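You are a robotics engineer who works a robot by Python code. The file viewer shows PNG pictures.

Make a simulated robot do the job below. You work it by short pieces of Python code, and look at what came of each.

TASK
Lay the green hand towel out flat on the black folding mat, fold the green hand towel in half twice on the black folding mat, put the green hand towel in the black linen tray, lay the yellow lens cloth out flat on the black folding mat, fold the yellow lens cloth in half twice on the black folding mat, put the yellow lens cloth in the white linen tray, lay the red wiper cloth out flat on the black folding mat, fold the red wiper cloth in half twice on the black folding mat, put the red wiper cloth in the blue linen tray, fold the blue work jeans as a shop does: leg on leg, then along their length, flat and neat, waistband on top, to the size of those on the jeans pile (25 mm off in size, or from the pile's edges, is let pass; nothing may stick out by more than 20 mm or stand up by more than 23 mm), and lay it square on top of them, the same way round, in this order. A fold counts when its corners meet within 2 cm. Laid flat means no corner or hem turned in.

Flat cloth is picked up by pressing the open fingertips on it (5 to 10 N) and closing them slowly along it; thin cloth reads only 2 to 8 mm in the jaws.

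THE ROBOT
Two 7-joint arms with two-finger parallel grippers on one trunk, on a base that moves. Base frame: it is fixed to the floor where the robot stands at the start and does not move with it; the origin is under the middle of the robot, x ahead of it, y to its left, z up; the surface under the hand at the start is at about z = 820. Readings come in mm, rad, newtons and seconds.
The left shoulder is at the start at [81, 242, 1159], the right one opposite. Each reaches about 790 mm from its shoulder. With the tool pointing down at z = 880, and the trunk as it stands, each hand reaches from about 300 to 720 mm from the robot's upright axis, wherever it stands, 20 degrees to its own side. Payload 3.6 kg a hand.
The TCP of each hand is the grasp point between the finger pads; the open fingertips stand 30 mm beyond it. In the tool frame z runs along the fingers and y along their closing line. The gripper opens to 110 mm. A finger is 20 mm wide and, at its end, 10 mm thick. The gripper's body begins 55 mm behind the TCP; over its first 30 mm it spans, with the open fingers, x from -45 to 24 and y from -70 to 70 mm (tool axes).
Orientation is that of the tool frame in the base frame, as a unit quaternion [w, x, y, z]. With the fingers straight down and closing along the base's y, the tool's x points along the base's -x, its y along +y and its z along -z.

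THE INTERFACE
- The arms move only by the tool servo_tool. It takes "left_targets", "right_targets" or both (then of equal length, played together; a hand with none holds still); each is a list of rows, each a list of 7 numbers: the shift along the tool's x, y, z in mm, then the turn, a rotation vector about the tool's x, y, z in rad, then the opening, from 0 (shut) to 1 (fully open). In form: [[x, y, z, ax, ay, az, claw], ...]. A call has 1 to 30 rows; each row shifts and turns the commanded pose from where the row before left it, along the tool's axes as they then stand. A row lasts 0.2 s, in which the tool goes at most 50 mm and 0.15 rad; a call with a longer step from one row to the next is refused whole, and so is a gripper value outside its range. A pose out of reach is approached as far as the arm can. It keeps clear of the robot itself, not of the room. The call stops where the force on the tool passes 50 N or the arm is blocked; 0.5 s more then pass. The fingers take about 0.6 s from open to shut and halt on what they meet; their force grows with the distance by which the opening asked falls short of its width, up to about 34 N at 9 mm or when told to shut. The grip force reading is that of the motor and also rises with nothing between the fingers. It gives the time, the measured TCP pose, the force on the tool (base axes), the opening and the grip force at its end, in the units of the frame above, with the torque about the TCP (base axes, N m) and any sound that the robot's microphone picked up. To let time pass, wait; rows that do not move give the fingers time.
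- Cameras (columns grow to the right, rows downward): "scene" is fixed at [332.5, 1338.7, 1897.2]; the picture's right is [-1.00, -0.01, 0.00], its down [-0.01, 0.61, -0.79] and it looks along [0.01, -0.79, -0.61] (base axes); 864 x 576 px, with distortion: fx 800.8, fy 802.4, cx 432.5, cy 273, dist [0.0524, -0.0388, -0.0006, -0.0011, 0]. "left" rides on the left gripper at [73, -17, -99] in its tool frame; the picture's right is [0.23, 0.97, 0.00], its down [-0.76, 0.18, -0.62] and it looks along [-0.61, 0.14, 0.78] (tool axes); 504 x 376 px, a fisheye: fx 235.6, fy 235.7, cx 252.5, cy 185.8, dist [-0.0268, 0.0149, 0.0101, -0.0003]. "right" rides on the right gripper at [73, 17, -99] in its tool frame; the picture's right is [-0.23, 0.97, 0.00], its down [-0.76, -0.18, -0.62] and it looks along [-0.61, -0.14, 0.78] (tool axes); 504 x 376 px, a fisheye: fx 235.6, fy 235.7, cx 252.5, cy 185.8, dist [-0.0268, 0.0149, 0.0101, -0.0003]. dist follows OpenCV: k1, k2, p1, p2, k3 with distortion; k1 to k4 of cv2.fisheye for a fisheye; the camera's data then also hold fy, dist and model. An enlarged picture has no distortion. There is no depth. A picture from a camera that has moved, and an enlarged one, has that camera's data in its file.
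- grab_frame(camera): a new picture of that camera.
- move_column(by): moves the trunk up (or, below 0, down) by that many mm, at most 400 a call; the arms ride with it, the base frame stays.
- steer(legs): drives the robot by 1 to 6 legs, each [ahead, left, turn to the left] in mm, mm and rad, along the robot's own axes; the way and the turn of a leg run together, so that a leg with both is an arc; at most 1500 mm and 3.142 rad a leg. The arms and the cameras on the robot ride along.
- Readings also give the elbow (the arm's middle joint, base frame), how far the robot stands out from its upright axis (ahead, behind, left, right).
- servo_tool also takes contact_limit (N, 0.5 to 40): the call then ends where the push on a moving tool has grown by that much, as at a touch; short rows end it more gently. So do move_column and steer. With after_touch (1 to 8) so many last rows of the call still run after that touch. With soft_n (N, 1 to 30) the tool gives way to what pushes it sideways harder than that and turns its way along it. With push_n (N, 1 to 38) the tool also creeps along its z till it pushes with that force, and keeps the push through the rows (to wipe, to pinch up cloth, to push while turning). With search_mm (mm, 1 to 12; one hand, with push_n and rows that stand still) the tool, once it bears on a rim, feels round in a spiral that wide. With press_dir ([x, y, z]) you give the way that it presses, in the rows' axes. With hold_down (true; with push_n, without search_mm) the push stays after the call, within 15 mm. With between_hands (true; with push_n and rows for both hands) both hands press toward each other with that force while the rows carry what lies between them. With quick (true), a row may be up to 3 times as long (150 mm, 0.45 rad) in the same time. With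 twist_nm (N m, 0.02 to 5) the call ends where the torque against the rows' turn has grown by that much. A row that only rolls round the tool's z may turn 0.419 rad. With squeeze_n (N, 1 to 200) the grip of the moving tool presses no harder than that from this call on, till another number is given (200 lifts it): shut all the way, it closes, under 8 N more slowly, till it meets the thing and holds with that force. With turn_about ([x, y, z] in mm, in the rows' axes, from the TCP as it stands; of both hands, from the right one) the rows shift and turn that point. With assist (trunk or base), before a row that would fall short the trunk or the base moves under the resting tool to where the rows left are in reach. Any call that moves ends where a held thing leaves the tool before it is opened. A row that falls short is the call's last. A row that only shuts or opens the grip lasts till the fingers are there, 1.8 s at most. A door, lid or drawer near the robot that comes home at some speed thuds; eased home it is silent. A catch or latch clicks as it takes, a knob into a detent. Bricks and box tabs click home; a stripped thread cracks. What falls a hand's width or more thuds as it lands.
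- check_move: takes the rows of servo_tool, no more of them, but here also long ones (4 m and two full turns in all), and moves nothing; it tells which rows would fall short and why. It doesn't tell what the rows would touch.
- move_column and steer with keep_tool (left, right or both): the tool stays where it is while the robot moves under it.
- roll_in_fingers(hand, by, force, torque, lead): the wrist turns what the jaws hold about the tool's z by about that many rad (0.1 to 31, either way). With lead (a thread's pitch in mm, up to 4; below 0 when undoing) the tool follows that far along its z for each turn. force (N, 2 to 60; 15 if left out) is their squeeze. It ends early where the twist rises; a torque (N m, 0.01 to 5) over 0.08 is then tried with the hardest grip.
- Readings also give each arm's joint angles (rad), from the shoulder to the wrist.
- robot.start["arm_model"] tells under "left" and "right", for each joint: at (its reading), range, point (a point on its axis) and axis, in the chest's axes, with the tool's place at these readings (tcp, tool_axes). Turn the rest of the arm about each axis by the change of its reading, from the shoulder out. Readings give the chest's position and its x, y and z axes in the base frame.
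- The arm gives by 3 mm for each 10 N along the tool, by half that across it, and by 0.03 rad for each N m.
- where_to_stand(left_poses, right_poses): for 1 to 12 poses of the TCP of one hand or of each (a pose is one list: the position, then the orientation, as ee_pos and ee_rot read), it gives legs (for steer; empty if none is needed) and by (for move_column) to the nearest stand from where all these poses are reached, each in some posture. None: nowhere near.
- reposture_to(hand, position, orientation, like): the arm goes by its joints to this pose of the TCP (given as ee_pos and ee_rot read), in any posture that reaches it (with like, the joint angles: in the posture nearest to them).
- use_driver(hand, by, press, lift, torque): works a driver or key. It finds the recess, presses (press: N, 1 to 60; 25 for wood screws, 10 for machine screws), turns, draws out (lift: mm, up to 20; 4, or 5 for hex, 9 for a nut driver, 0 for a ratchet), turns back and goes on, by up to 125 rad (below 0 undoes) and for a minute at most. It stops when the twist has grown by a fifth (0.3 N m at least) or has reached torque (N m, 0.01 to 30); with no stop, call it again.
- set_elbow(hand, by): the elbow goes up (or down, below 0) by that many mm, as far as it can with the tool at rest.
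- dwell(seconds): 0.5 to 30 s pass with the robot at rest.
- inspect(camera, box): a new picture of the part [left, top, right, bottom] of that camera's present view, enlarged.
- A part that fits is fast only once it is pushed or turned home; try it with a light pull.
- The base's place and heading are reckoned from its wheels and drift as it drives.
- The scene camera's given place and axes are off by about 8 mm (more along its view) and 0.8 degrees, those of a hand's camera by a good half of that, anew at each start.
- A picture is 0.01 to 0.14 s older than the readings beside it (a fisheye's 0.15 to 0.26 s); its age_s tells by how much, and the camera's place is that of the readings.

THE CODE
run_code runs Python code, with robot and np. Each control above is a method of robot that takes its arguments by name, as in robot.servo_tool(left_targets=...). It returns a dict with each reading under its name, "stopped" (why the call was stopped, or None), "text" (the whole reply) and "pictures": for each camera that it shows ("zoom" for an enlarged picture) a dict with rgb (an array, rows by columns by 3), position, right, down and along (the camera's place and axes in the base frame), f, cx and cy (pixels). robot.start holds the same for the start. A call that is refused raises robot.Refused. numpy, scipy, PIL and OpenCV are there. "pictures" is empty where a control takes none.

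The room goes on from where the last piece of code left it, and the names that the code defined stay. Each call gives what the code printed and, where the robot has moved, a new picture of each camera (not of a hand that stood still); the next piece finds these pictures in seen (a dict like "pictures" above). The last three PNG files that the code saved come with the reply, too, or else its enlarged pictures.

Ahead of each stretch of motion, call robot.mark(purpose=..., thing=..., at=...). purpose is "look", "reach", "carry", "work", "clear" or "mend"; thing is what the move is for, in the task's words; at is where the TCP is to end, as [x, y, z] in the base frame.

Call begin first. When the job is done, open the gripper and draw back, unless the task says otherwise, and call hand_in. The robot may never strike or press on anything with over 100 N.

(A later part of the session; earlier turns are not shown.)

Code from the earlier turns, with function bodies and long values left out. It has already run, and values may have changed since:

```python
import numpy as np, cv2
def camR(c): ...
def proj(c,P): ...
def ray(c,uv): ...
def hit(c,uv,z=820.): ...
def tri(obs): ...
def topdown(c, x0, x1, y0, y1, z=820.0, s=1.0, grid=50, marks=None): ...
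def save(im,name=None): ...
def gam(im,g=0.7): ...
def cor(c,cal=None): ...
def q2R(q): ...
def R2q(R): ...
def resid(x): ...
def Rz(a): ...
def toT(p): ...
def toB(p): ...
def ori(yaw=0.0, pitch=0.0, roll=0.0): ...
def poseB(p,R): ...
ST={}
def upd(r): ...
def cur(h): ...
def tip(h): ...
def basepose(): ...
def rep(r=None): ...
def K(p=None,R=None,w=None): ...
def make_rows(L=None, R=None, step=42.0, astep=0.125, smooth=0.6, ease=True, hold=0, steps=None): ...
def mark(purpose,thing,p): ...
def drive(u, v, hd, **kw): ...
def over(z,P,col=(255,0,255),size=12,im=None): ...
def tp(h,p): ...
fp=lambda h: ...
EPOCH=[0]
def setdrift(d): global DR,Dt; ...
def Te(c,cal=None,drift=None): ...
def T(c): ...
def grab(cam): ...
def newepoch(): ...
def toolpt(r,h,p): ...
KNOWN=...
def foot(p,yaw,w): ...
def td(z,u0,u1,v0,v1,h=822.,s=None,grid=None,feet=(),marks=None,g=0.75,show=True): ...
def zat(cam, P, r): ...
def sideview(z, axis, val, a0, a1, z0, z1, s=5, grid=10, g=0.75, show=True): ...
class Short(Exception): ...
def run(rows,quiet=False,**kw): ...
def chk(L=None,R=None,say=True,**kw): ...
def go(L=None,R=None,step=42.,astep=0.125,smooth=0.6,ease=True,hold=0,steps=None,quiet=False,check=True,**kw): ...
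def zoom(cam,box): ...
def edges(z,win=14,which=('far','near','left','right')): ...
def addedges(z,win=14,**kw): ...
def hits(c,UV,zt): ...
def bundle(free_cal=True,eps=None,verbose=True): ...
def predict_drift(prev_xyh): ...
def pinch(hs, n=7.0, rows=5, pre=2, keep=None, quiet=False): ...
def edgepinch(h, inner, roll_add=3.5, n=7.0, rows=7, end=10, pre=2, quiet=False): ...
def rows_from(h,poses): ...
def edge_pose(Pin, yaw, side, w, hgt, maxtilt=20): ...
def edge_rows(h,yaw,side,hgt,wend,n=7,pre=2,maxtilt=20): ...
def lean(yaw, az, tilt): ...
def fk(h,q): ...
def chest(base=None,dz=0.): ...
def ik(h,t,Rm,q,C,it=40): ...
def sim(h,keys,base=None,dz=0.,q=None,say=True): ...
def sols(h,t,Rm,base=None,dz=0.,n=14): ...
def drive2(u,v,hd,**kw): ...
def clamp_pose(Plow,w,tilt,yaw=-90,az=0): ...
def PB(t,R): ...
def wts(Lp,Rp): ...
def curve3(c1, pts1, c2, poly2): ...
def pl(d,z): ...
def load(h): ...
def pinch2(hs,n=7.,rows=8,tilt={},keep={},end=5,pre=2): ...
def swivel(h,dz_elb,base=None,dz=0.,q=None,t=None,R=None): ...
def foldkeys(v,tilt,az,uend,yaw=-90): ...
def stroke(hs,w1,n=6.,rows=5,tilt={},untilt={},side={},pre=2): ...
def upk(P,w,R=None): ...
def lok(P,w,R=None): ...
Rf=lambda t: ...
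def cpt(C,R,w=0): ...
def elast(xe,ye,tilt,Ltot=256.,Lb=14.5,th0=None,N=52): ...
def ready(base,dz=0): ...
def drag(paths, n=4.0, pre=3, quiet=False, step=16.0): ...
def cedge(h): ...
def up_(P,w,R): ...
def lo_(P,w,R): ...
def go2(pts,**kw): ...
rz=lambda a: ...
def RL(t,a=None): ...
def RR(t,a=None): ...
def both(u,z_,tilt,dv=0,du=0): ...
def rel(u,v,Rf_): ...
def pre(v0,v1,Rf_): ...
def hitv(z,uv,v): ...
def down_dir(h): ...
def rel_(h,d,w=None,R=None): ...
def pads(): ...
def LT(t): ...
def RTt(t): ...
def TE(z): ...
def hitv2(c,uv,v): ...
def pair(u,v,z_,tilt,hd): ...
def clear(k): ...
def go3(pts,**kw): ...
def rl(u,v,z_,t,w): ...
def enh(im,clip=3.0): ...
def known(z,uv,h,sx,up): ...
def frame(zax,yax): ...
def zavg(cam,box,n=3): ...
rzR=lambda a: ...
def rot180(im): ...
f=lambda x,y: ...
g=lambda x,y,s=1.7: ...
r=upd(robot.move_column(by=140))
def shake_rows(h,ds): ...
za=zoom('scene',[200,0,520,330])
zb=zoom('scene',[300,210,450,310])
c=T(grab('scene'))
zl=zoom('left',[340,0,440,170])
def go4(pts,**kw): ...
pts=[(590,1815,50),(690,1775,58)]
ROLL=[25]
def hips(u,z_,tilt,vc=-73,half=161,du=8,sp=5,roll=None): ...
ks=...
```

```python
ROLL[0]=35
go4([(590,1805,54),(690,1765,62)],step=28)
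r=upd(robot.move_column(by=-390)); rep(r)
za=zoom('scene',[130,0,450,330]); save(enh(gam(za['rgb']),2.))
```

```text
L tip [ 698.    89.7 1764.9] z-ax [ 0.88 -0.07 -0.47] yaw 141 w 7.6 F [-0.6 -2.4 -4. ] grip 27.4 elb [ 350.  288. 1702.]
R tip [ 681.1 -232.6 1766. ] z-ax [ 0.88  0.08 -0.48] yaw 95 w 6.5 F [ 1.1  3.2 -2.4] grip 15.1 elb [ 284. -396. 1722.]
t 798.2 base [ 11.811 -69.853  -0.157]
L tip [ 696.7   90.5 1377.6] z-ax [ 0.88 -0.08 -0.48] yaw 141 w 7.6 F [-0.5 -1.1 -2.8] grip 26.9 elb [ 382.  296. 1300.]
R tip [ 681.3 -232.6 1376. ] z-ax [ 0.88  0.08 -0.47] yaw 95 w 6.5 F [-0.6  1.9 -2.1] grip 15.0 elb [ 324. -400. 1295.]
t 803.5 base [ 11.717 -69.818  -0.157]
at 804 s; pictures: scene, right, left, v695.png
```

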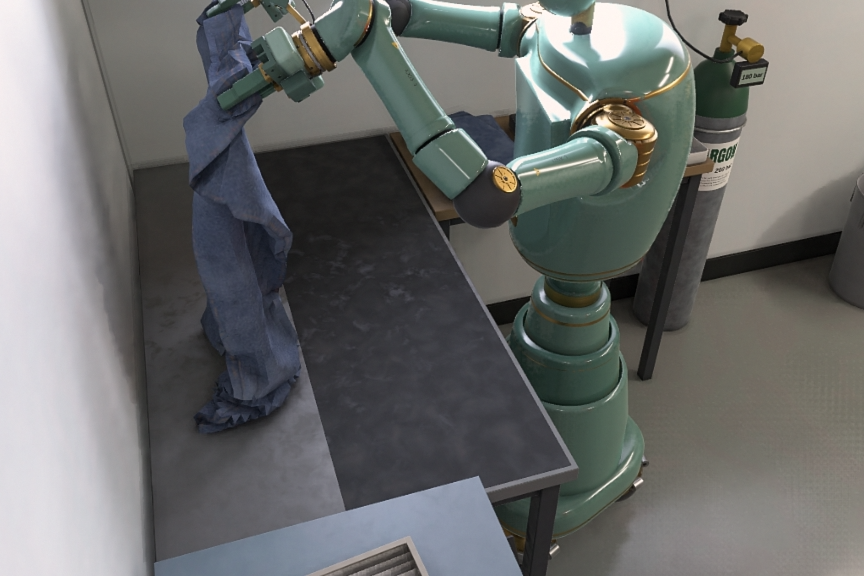

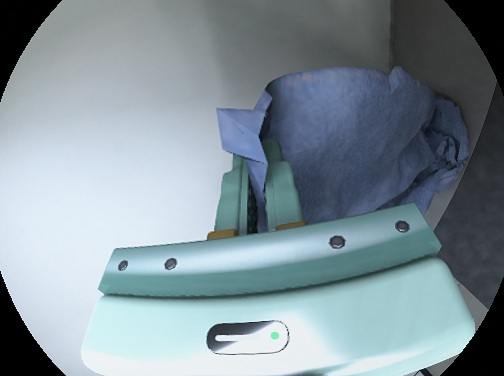

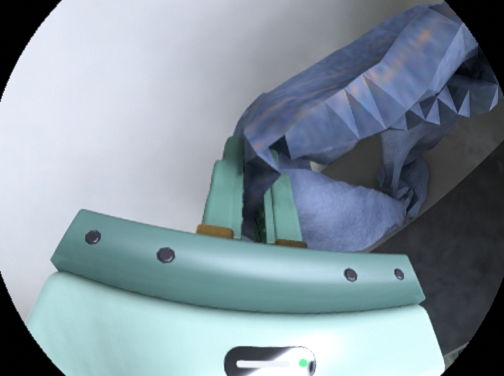

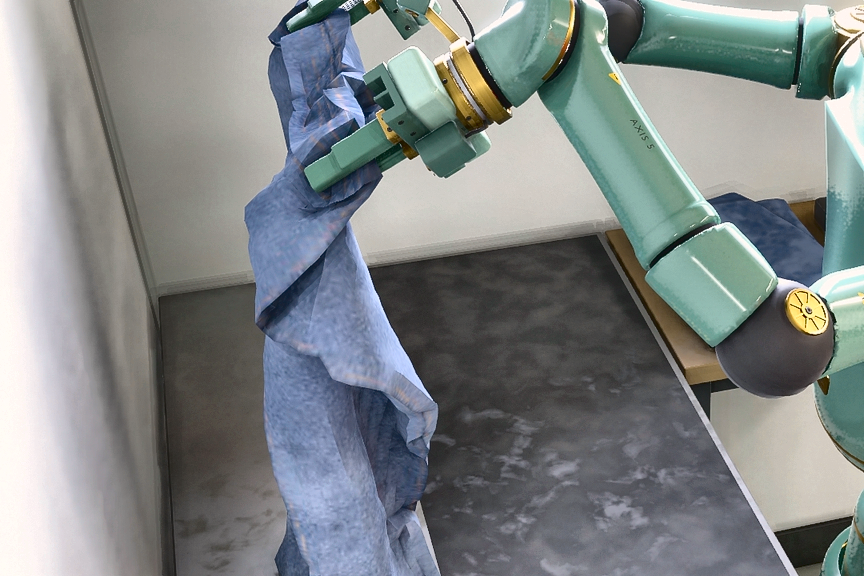

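```python
pts=[(760,1265,62),(690,1170,60),(625,1125,57)]
ks=[hips(*p) for p in pts]; print(chk(L=[k[0] for k in ks],R=[k[1] for k in ks],say=False))
go4(pts,step=34)
r=drive2(-175,-73,-1)
print(addedges(zat('right',[[253,-300,821],[630,-300,821]],120)),addedges(zat('left',[[253,-50,821],[500,-50,821]],150)))
zs=zat('scene',[tip('left'),tip('right')],70); save(gam(zs['rgb']))
```

```text
every row is in reach
L tip [ 635.6   87.  1124.4] z-ax [ 0.84 -0.07 -0.54] yaw 138 w 7.6 F [-0.4 -1.2 -1.6] grip 26.9 elb [ 336.  361. 1182.]
R tip [ 616.1 -235.  1126.9] z-ax [ 0.84  0.07 -0.54] yaw 95 w 6.5 F [ 0.3  1.1 -1. ] grip 14.8 elb [ 277. -459. 1129.]
t 807.6 base [ 11.811 -69.853  -0.157]
L tip [ 415.   175.1 1122. ] z-ax [ 0.84  0.05 -0.54] yaw 146 w 7.6 F [-0.1 -1.5 -2.8] grip 26.3 elb [  77.  401. 1180.]
R tip [ 444.6 -146.4 1125.9] z-ax [ 0.82  0.19 -0.54] yaw 103 w 6.5 F [ 0.4  1.5 -1.3] grip 14.2 elb [ 140. -423. 1129.]
t 809.8 base [-179.436  -75.977   -0.008]
predicted base [-179.452  -75.45    -0.013]
{'far': 15, 'near': 0, 'left': 0, 'right': 0} {'far': 0, 'near': 14, 'left': 0, 'right': 0}
at 812 s; pictures: scene, right, left, v696.png
```

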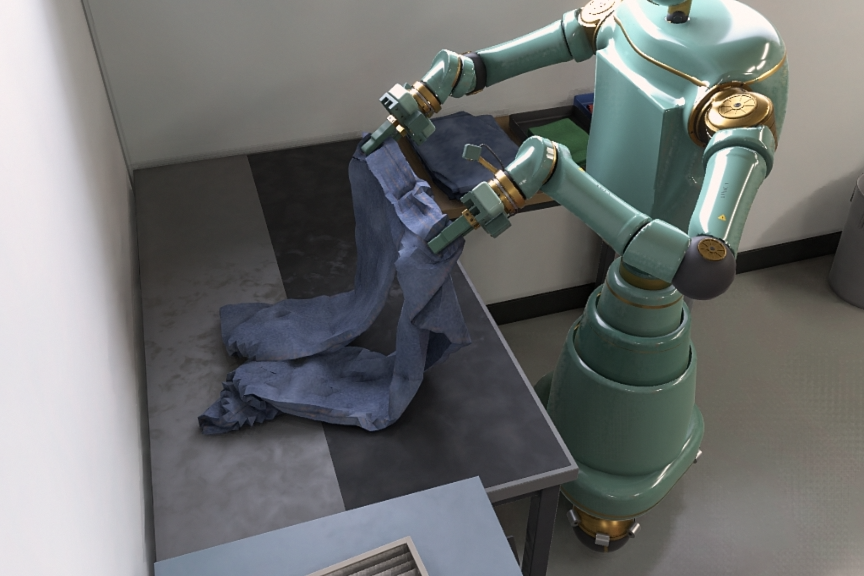

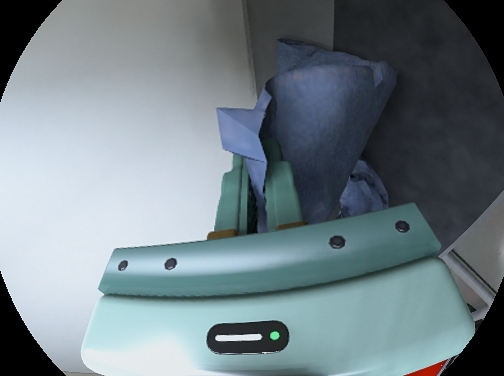

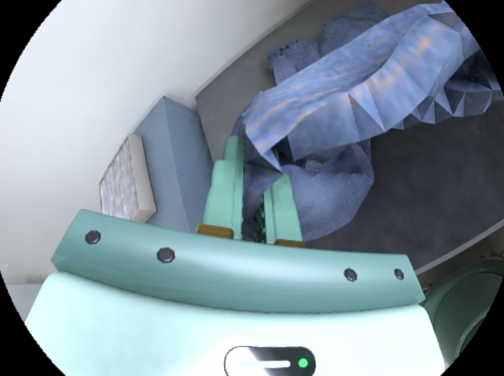

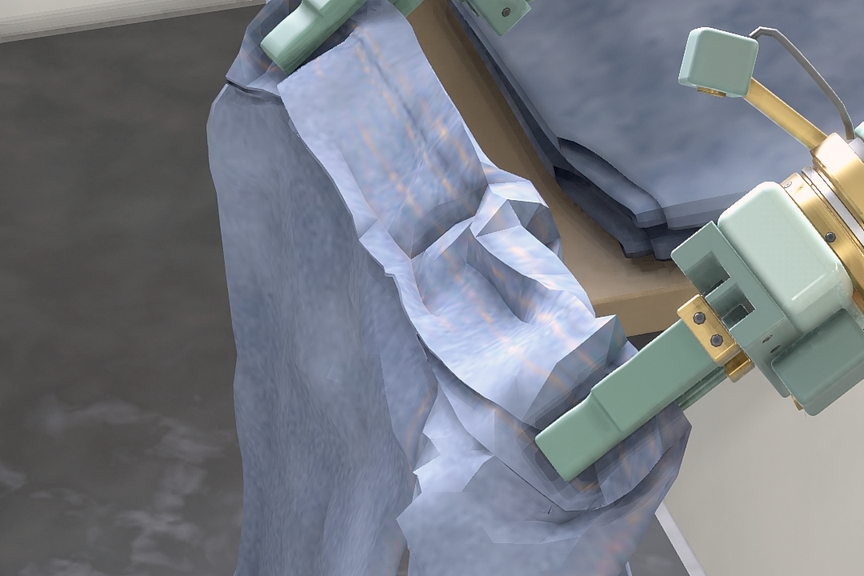

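```python
def known2(z,uv,h,loc):
    R=q2R(z['st'][h+'_ee_rot']); p=np.array(z['st'][h+'_ee_pos']); KNOWN.append((z,np.array(uv,float),p+R@np.array(loc,float)))
def showpts(z,h):
    p,R=cur(h); w=ST[h+'_width']
    for sy in (-1,1):
        print(h,sy,[ (sx,yy,proj(T(z),p+R@np.array([10*sx,sy*(w/2+yy),30])).round(0).tolist()) for sx in (-1,1) for yy in (0,9)])
showpts(zs,'left'); showpts(zs,'right')
```

```text
left -1 [(-1, 0, [573.0, 487.0]), (-1, 9, [568.0, 484.0]), (1, 0, [543.0, 447.0]), (1, 9, [538.0, 444.0])]
left 1 [(-1, 0, [577.0, 490.0]), (-1, 9, [581.0, 493.0]), (1, 0, [547.0, 450.0]), (1, 9, [552.0, 454.0])]
right -1 [(-1, 0, [292.0, 77.0]), (-1, 9, [281.0, 65.0]), (1, 0, [272.0, 58.0]), (1, 9, [262.0, 46.0])]
right 1 [(-1, 0, [299.0, 85.0]), (-1, 9, [309.0, 97.0]), (1, 0, [279.0, 66.0]), (1, 9, [289.0, 78.0])]
at 812 s; pictures: none, as the robot has not moved
```

```python
wl=ST['left_width'];wr=ST['right_width']
known2(zs,(570,481),'left',[-10,-(wl/2+9),30]); known2(zs,(535,438),'left',[10,-(wl/2+9),30]); known2(zs,(261,45),'right',[10,-(wr/2+9),30]); known2(zs,(288,74),'right',[-10,-wr/2,30])
s=bundle(free_cal=False,eps=[EPOCH[0]]); rep()
pts=[(375,1020,56,-30,161,8,5,25),(335,920,58,-55,161,10,5,12),(325,852,58,-65,161,12,5,0)]
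ks=[hips(*p) for p in pts]; print(chk(L=[k[0] for k in ks],R=[k[1] for k in ks],say=False))
go4(pts,steps=[32,28,20])
za=zoom('scene',[190,200,520,450]); save(enh(gam(za['rgb']),2.))
td(za,200,850,-400,330,h=826)
```

```text
{12: array([-1.3486, 36.4604, -0.0324])} max res 2.22 rms 0.72
L tip [ 417.4  170.5 1122. ] z-ax [ 0.84  0.05 -0.54] yaw 145 w 7.6 F [-0.1 -1.5 -2.8] grip 26.3 elb [  81.  399. 1180.]
R tip [ 445.4 -151.1 1125.9] z-ax [ 0.82  0.18 -0.54] yaw 103 w 6.5 F [ 0.4  1.5 -1.3] grip 14.2 elb [ 140. -426. 1129.]
t 809.8 base [-178.279  -77.583   -0.013]
every row is in reach
L tip [335.9  95.  854.2] z-ax [ 0.85 -0.07 -0.53] yaw 85 w 7.5 F [-0.2 -1.6  0.7] grip 26.6 elb [  52.  363. 1070.]
R tip [ 313.  -228.9  852.4] z-ax [ 0.84  0.07 -0.53] yaw 95 w 6.5 F [ 0.8  0.6 -1.3] grip 14.9 elb [  -1. -497. 1030.]
t 815.6 base [-178.15   -77.525   -0.013]
at 816 s; pictures: scene, right, left, v697.png, v698.png
```

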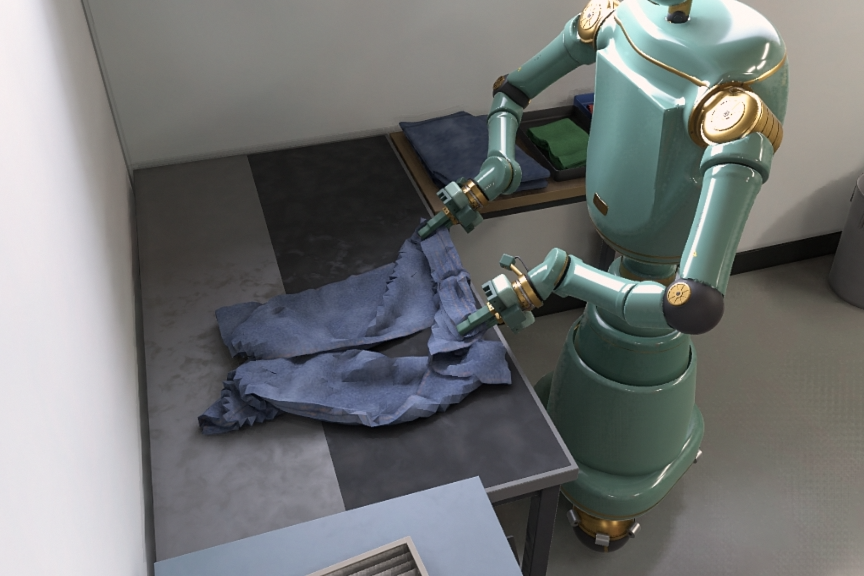

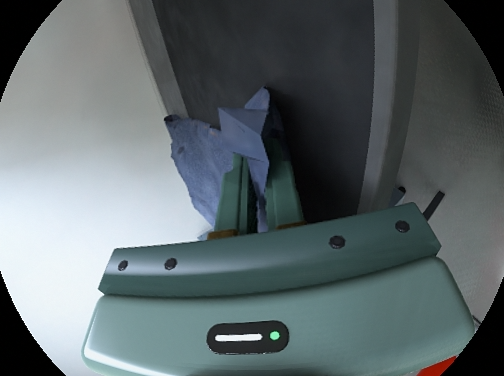

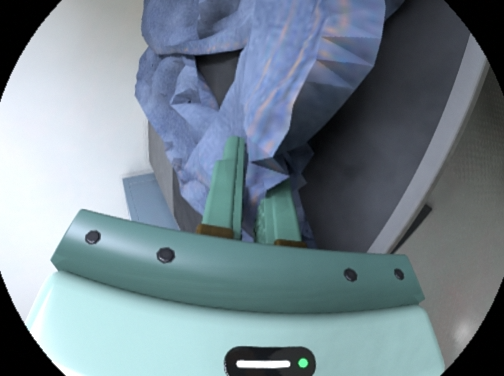

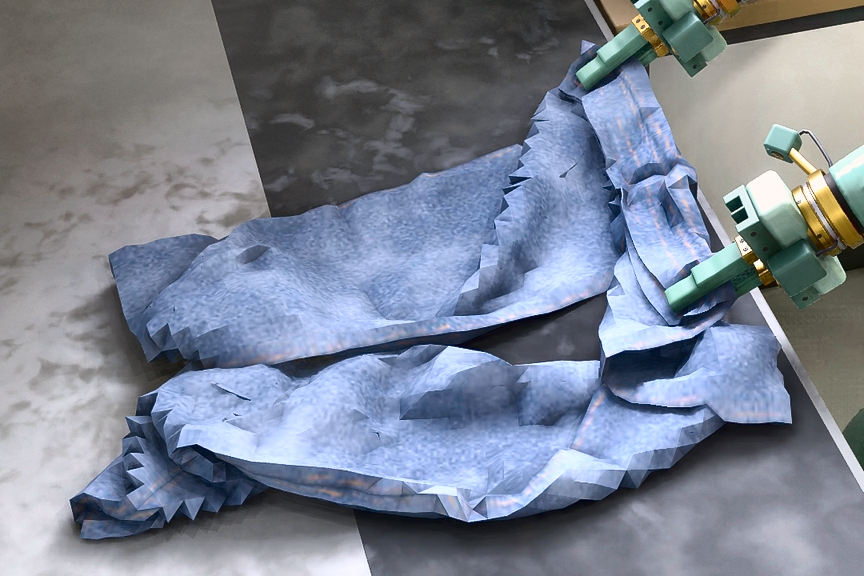

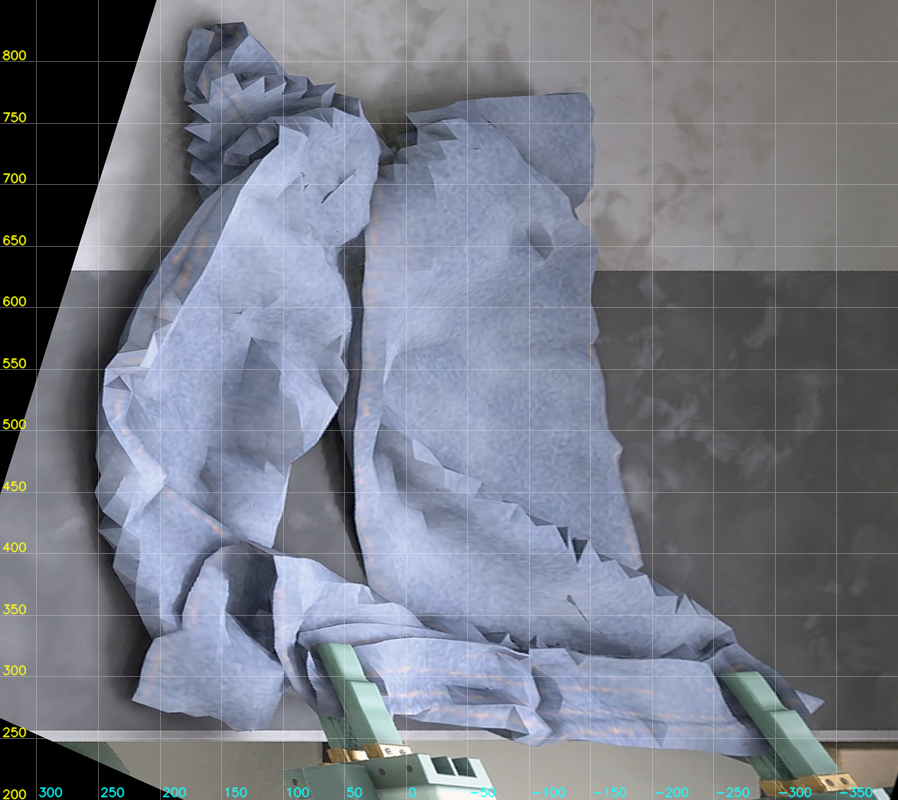

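```python
mark('clear','blue work jeans',[230,-67,900])
tl_,tr_=tip('left'),tip('right'); RLc,RRc=cur('left')[1],cur('right')[1]
Lk=[K(tl_+[0,0,2],None,26),K(tl_+[-75,6,22],None,30),K([225,112,915],lean(-180,-5,52),50),K([225,118,925],lean(-100,-5,48),50)]
Rk=[K(tr_+[0,0,0],None,26),K(tr_+[-70,-6,20],None,30),K([225,-240,905],lean(95,5,52),50),K([225,-240,925],lean(95,5,48),50)]
print(chk(L=Lk,R=Rk,say=False))
go(L=Lk,R=Rk,steps=[10,24,34,34],astep=.14)
za=zavg('scene',[370,200,530,400],2); save(enh(gam(za['rgb']),2.))
zl=zat('left',[[320,90,840]],100); save(enh(gam(zl['rgb']),2.))
zr=zat('right',[[310,-240,840]],100); save(enh(gam(zr['rgb']),2.))
```

```text
every row is in reach
L tip [226.8 119.7 924.2] z-ax [ 0.74 -0.07 -0.67] yaw -102 w 50.5 F [ 0.   0.4 -0.7] grip 0.0 elb [-129.  335.  981.]
R tip [ 224.1 -238.8  924.4] z-ax [ 0.74  0.07 -0.66] yaw 95 w 49.9 F [0.1 0.3 0.1] grip 0.0 elb [ -28. -529. 1043.]
t 821.6 base [-178.15   -77.525   -0.013]
at 822 s; pictures: scene, right, left, v699.png, v700.png, v701.png
```

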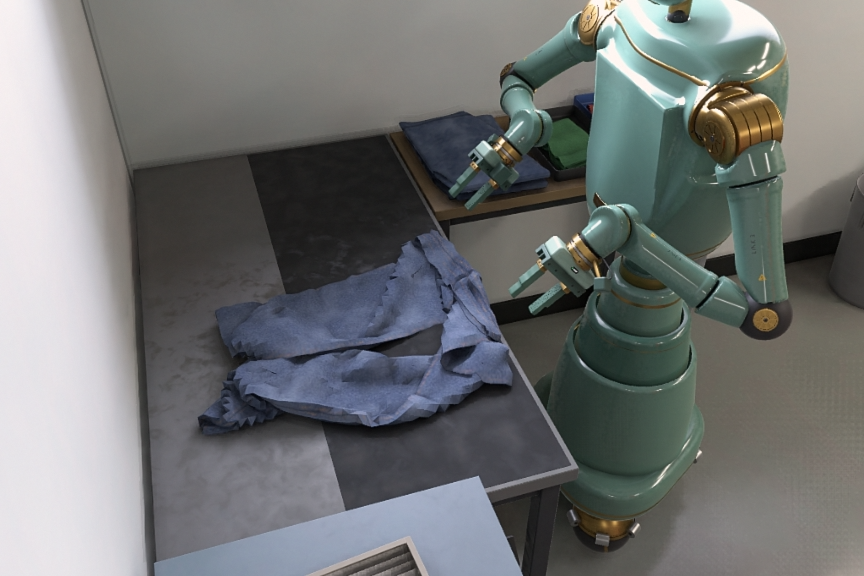

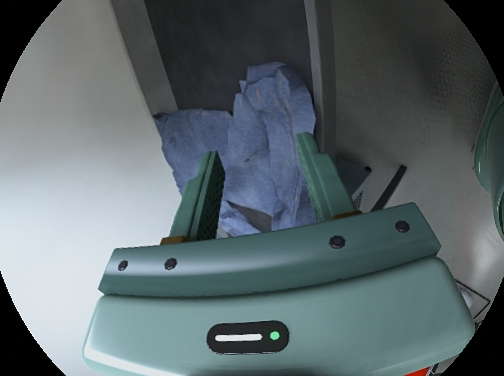

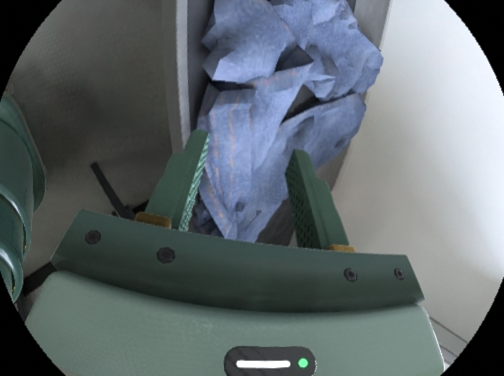

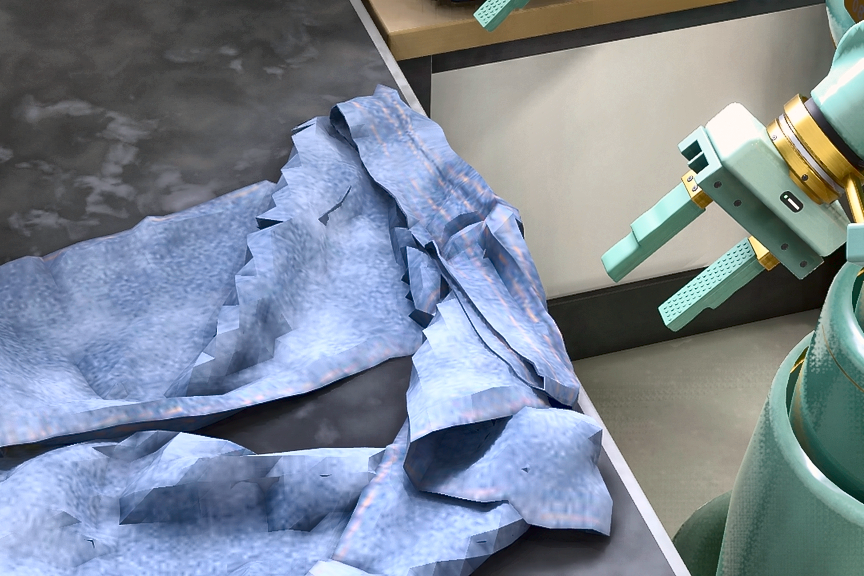

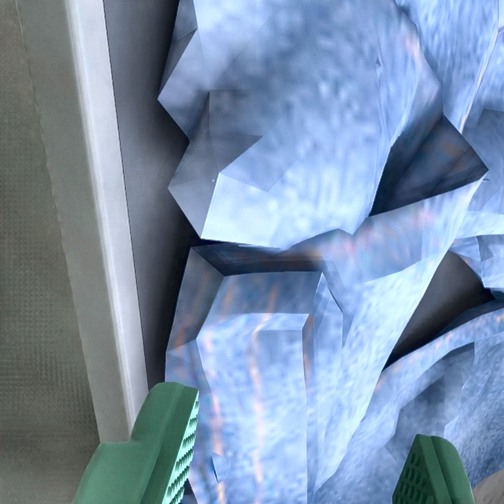

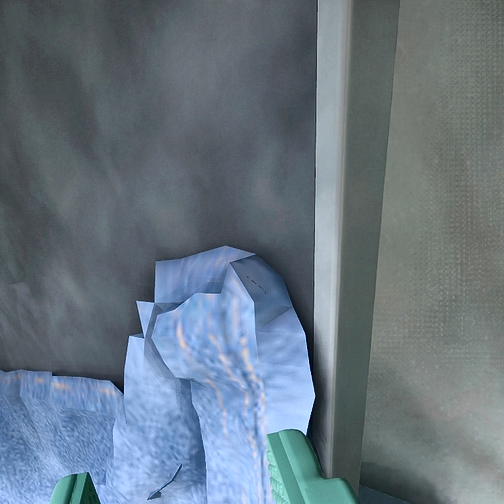

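```python
up2=lambda im,s=1.6:cv2.resize(enh(gam(im,.8),2.),None,fx=s,fy=s,interpolation=cv2.INTER_CUBIC)
zr=zat('right',[[300,-250,850]],55); save(up2(zr['rgb']))
zl=zat('left',[[295,80,845]],55); save(up2(zl['rgb']))
a=zavg('scene',[385,215,475,275],2); b=zavg('scene',[435,295,525,355],2); sr,sl2=a,b
save(np.vstack([enh(gam(a['rgb']),2.),enh(gam(b['rgb']),2.)]))
```

```text
at 822 s; pictures: v702.png, v703.png, v704.png
```

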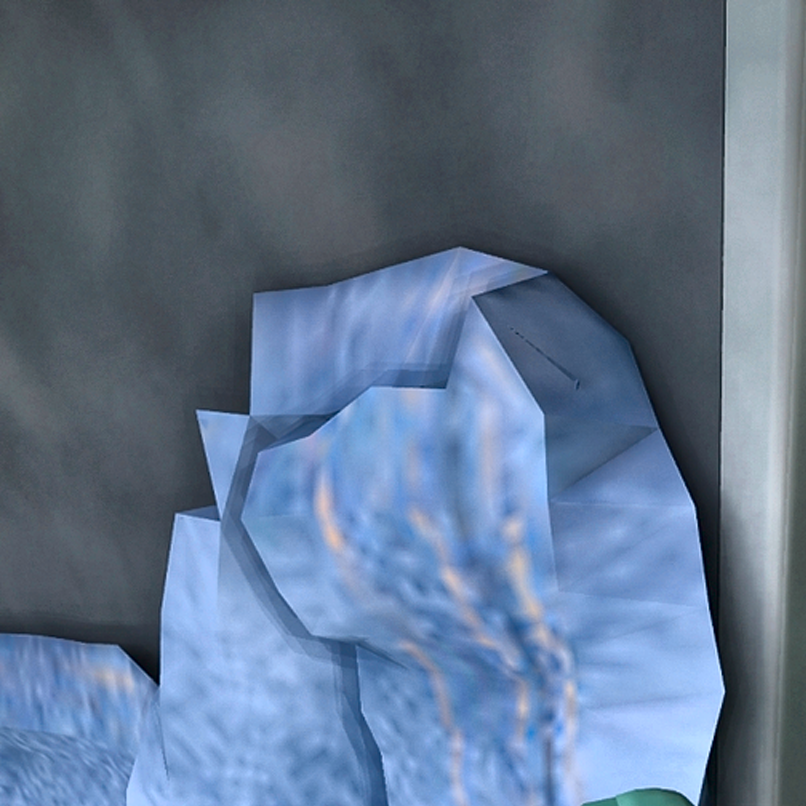

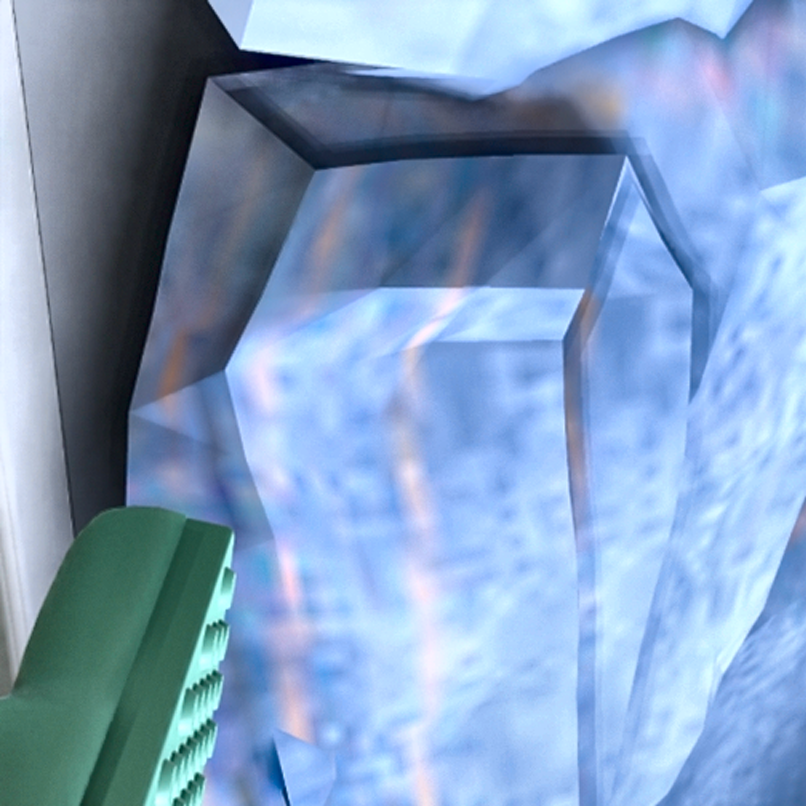

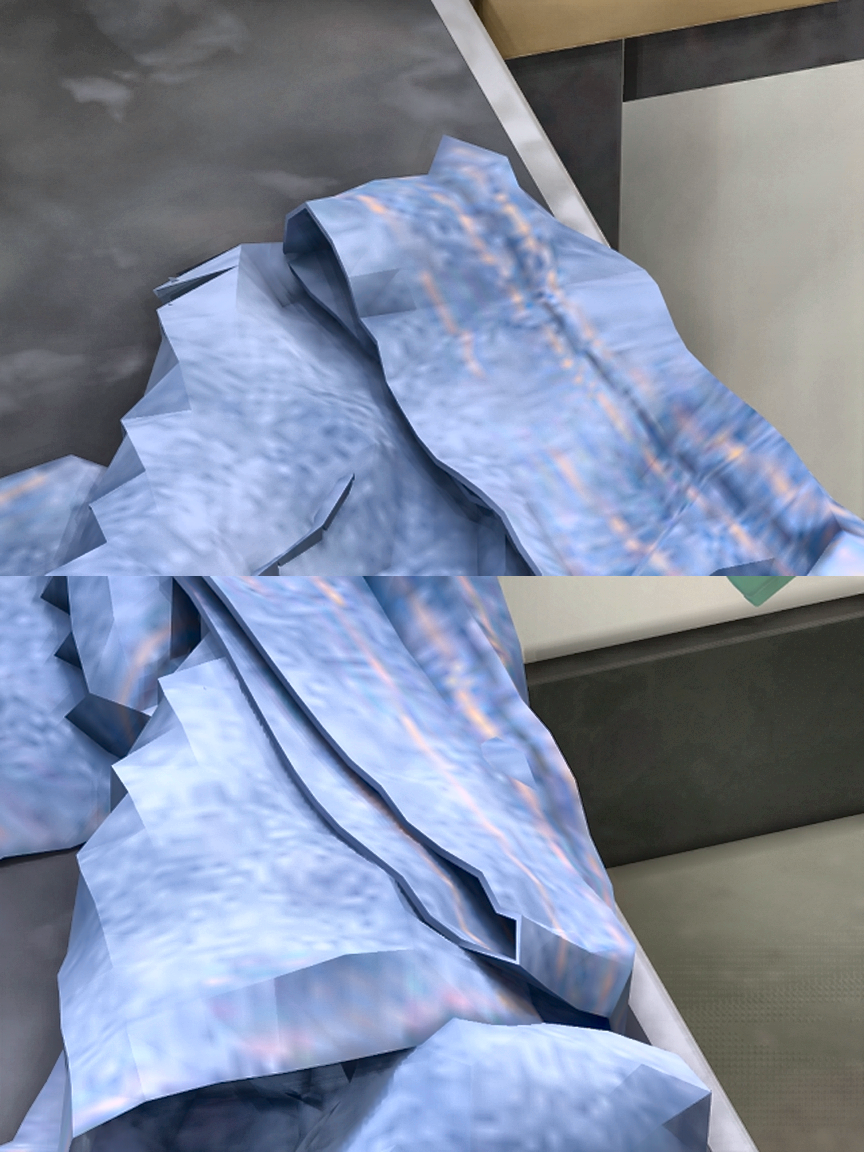

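```python
s16=lambda x,y:(x/1.6,y/1.6)
for a,b in (((305,204),(243,517)),((288,216),(257,452)),((445,135),(473,296)),((360,318),(315,637)),((155,290),(197,410)),((240,244),(255,293)),((644,270),(724,692)),((607,245),(695,505))):
    P_,e=tri([(T(sr),a),(T(zr),s16(*b))]); print('R',a,P_.round(0),round(e[0],1))
for a,b in (((519,385),(627,157)),((520,339),(583,290)),((480,296),(565,340)),((608,442),(315,170)),((632,380),(228,372)),((482,165),(275,730))):
    P_,e=tri([(T(sl2),a),(T(zl),s16(*b))]); print('L',a,P_.round(0),round(e[0],1))
```

```text
R (305, 204) [ 322. -240.  851.] 2.9
R (288, 216) [ 325. -247.  843.] 3.3
R (445, 135) [ 278. -271.  840.] 3.1
R (360, 318) [ 320. -213.  839.] 6.2
R (155, 290) [ 357. -246.  830.] 2.9
R (240, 244) [ 334. -264.  828.] 6.1
R (644, 270) [ 246. -218.  829.] 2.6
R (607, 245) [ 251. -240.  824.] 6.4
L (519, 385) [292. 130. 870.] 2.0
L (520, 339) [287. 117. 869.] 2.2
L (480, 296) [289. 107. 868.] 1.5
L (608, 442) [270. 126. 844.] 2.2
L (632, 380) [258. 107. 843.] 3.3
L (482, 165) [265.  49. 845.] 3.8
at 822 s; pictures: none, as the robot has not moved
```

```python
Rb=lean(90,0,-33)
Rk=[K([290,-238,920],lean(92,0,15),44),lo_([350,-232,868],42,lean(90,0,-25)),lo_([346,-232,842],42,Rb)]
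sim('right',Rk+[lo_([310,-232,833],42,Rb)])
print(chk(R=Rk,say=False))
mark('reach','blue work jeans',[310,-232,840])
go(R=Rk,steps=[36,30,14])
zr=zat('right',[[320,-240,845]],50); save(up2(zr['rgb']))
sr=zavg('scene',[375,205,480,275],1); save(enh(gam(sr['rgb']),2.)); pads()
```

```text
[ 290. -238.  920.] err 9 [ 0.85  0.58 -0.95  1.95  1.49 -2.15  0.13] elbow [  72. -468. 1063.] wrist [ 233. -238. 1132.]
[ 331. -232.  877.] err 0 [ 1.18  0.13 -1.01  0.71  2.01 -2.4  -0.19] elbow [ 157. -335. 1118.] wrist [ 424. -232. 1076.]
[ 328. -232.  853.] err 18 [ 1.21  0.   -0.99  0.37  1.94 -2.37 -0.37] elbow [ 162. -295. 1129.] wrist [ 432. -234. 1045.]
[ 292. -232.  844.] err 0 [ 1.1   0.1  -0.97  0.63  2.05 -2.49 -0.16] elbow [ 147. -325. 1098.] wrist [ 412. -232. 1029.]
right hand would fall short: row 13 (row 13: the arm is stretched; short by 11.0 mm and 0.052 rad; the last pose is in reach with the trunk moved by -150.0 mm; with assist the robot looks for a place from which the rows are in reach)
Traceback (most recent call last):
  File "code396", line 6, in <module>
    go(R=Rk,steps=[36,30,14])
    ~~^^^^^^^^^^^^^^^^^^^^^^^
Short: not moved: right hand would fall short: row 13, 14 (row 13: the arm is stretched; short by 4.0 mm and 0.017 rad; the last pose is in reach with the trunk moved by -150.0 mm; with assist the robot looks for a place from which the rows are in reach)
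at 822 s; pictures: scene
```

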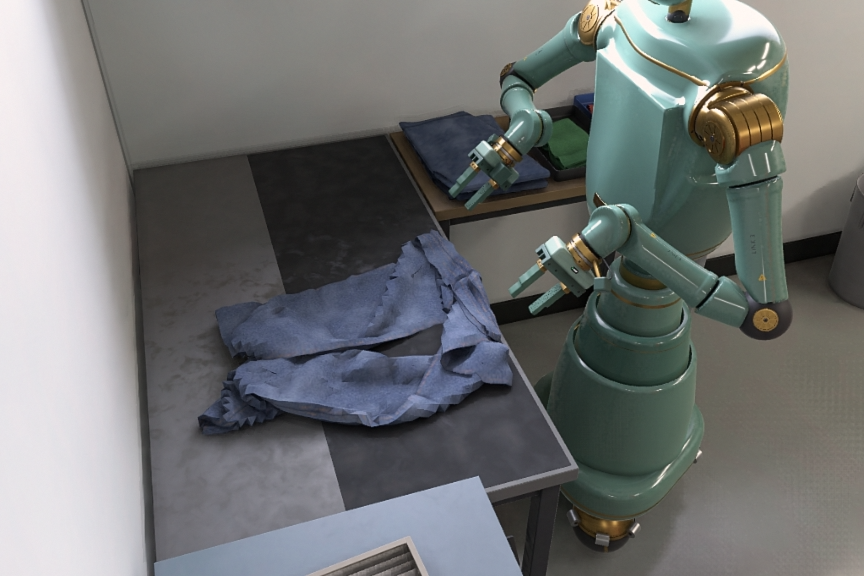

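```python
Rb=lean(90,0,-24)
Rk=[K([290,-238,920],lean(92,0,15),44),lo_([348,-232,868],42,lean(90,0,-18)),lo_([344,-232,840],42,Rb)]
print(chk(R=Rk,say=False))
go(R=Rk,steps=[36,30,14])
zr=zat('right',[[320,-240,845]],50); save(up2(zr['rgb']))
sr=zavg('scene',[375,205,480,275],1); save(enh(gam(sr['rgb']),2.)); pads()
```

```text
every row is in reach
L tip [228.  118.6 925.5] z-ax [ 0.74 -0.07 -0.67] yaw -102 w 50.5 F [ 0.2 -0.4  0.3] grip 0.0 elb [-130.  329.  983.]
R tip [ 325.1 -232.3  847.6] z-ax [-0.41  0.   -0.91] yaw 90 w 42.4 F [-0.6 -0.1  1.1] grip 0.0 elb [ 150. -332. 1102.]
t 824.6 base [-178.15   -77.525   -0.013]
left lo [211.4 122.2 906.8] up [244.5 115.  944.3]
right lo [ 344.4 -232.3  838.8] up [ 305.8 -232.4  856.3]
at 825 s; pictures: scene, right, v705.png, v706.png
```

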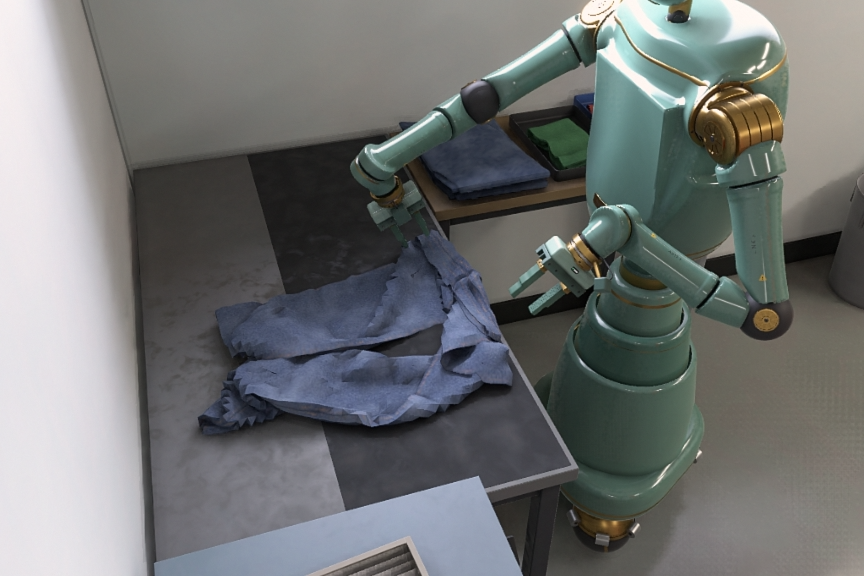

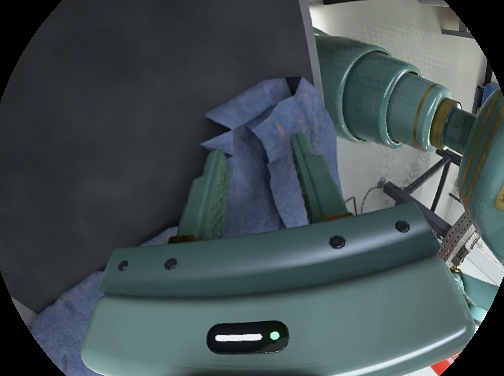

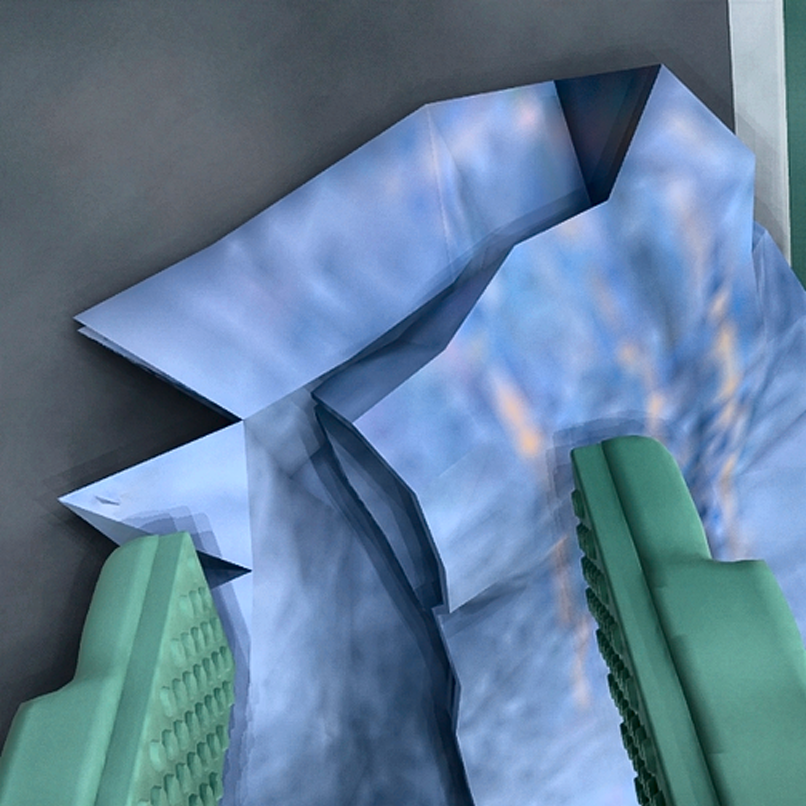

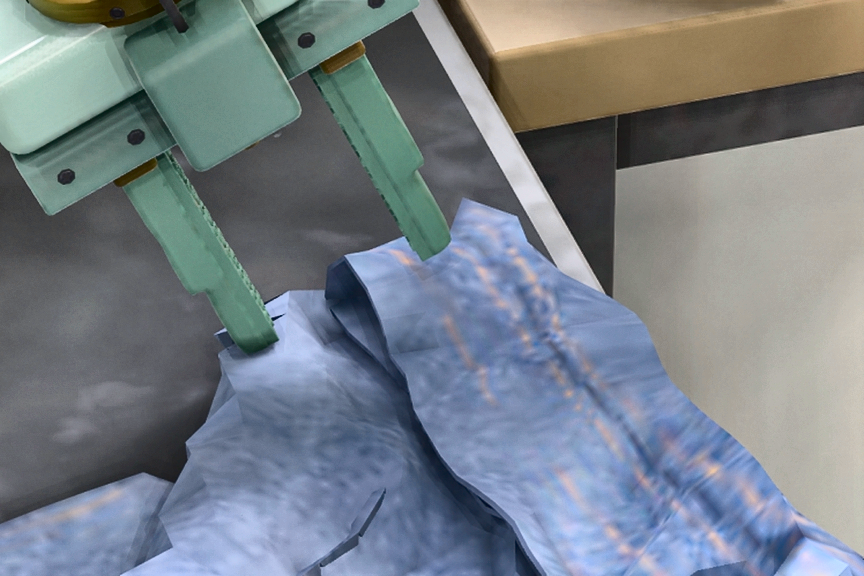

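```python
Rk=[lo_([326,-234,833],42,Rb),lo_([308,-234,833],36,Rb),lo_([300,-234,839],22,lean(90,0,-20))]
go(R=Rk,step=7,smooth=.4)
zr=zat('right',[[305,-240,850]],50); save(up2(zr['rgb']))
sr=zavg('scene',[375,205,480,275],1); save(enh(gam(sr['rgb']),2.)); pads()
```

```text
L tip [228.  118.6 925.5] z-ax [ 0.74 -0.07 -0.67] yaw -102 w 50.5 F [ 0.8 -0.4 -0.4] grip 0.0 elb [-130.  329.  983.]
R tip [ 290.1 -233.   843.5] z-ax [-0.34  0.   -0.94] yaw 90 w 22.0 F [-0.2 -0.7 -0.6] grip 0.0 elb [ 122. -393. 1077.]
t 826.5 base [-178.15   -77.525   -0.013]
left lo [211.4 122.2 906.8] up [244.5 115.  944.3]
right lo [ 300.4 -233.   839.7] up [ 279.7 -232.9  847.2]
at 826 s; pictures: scene, right, v707.png, v708.png
```

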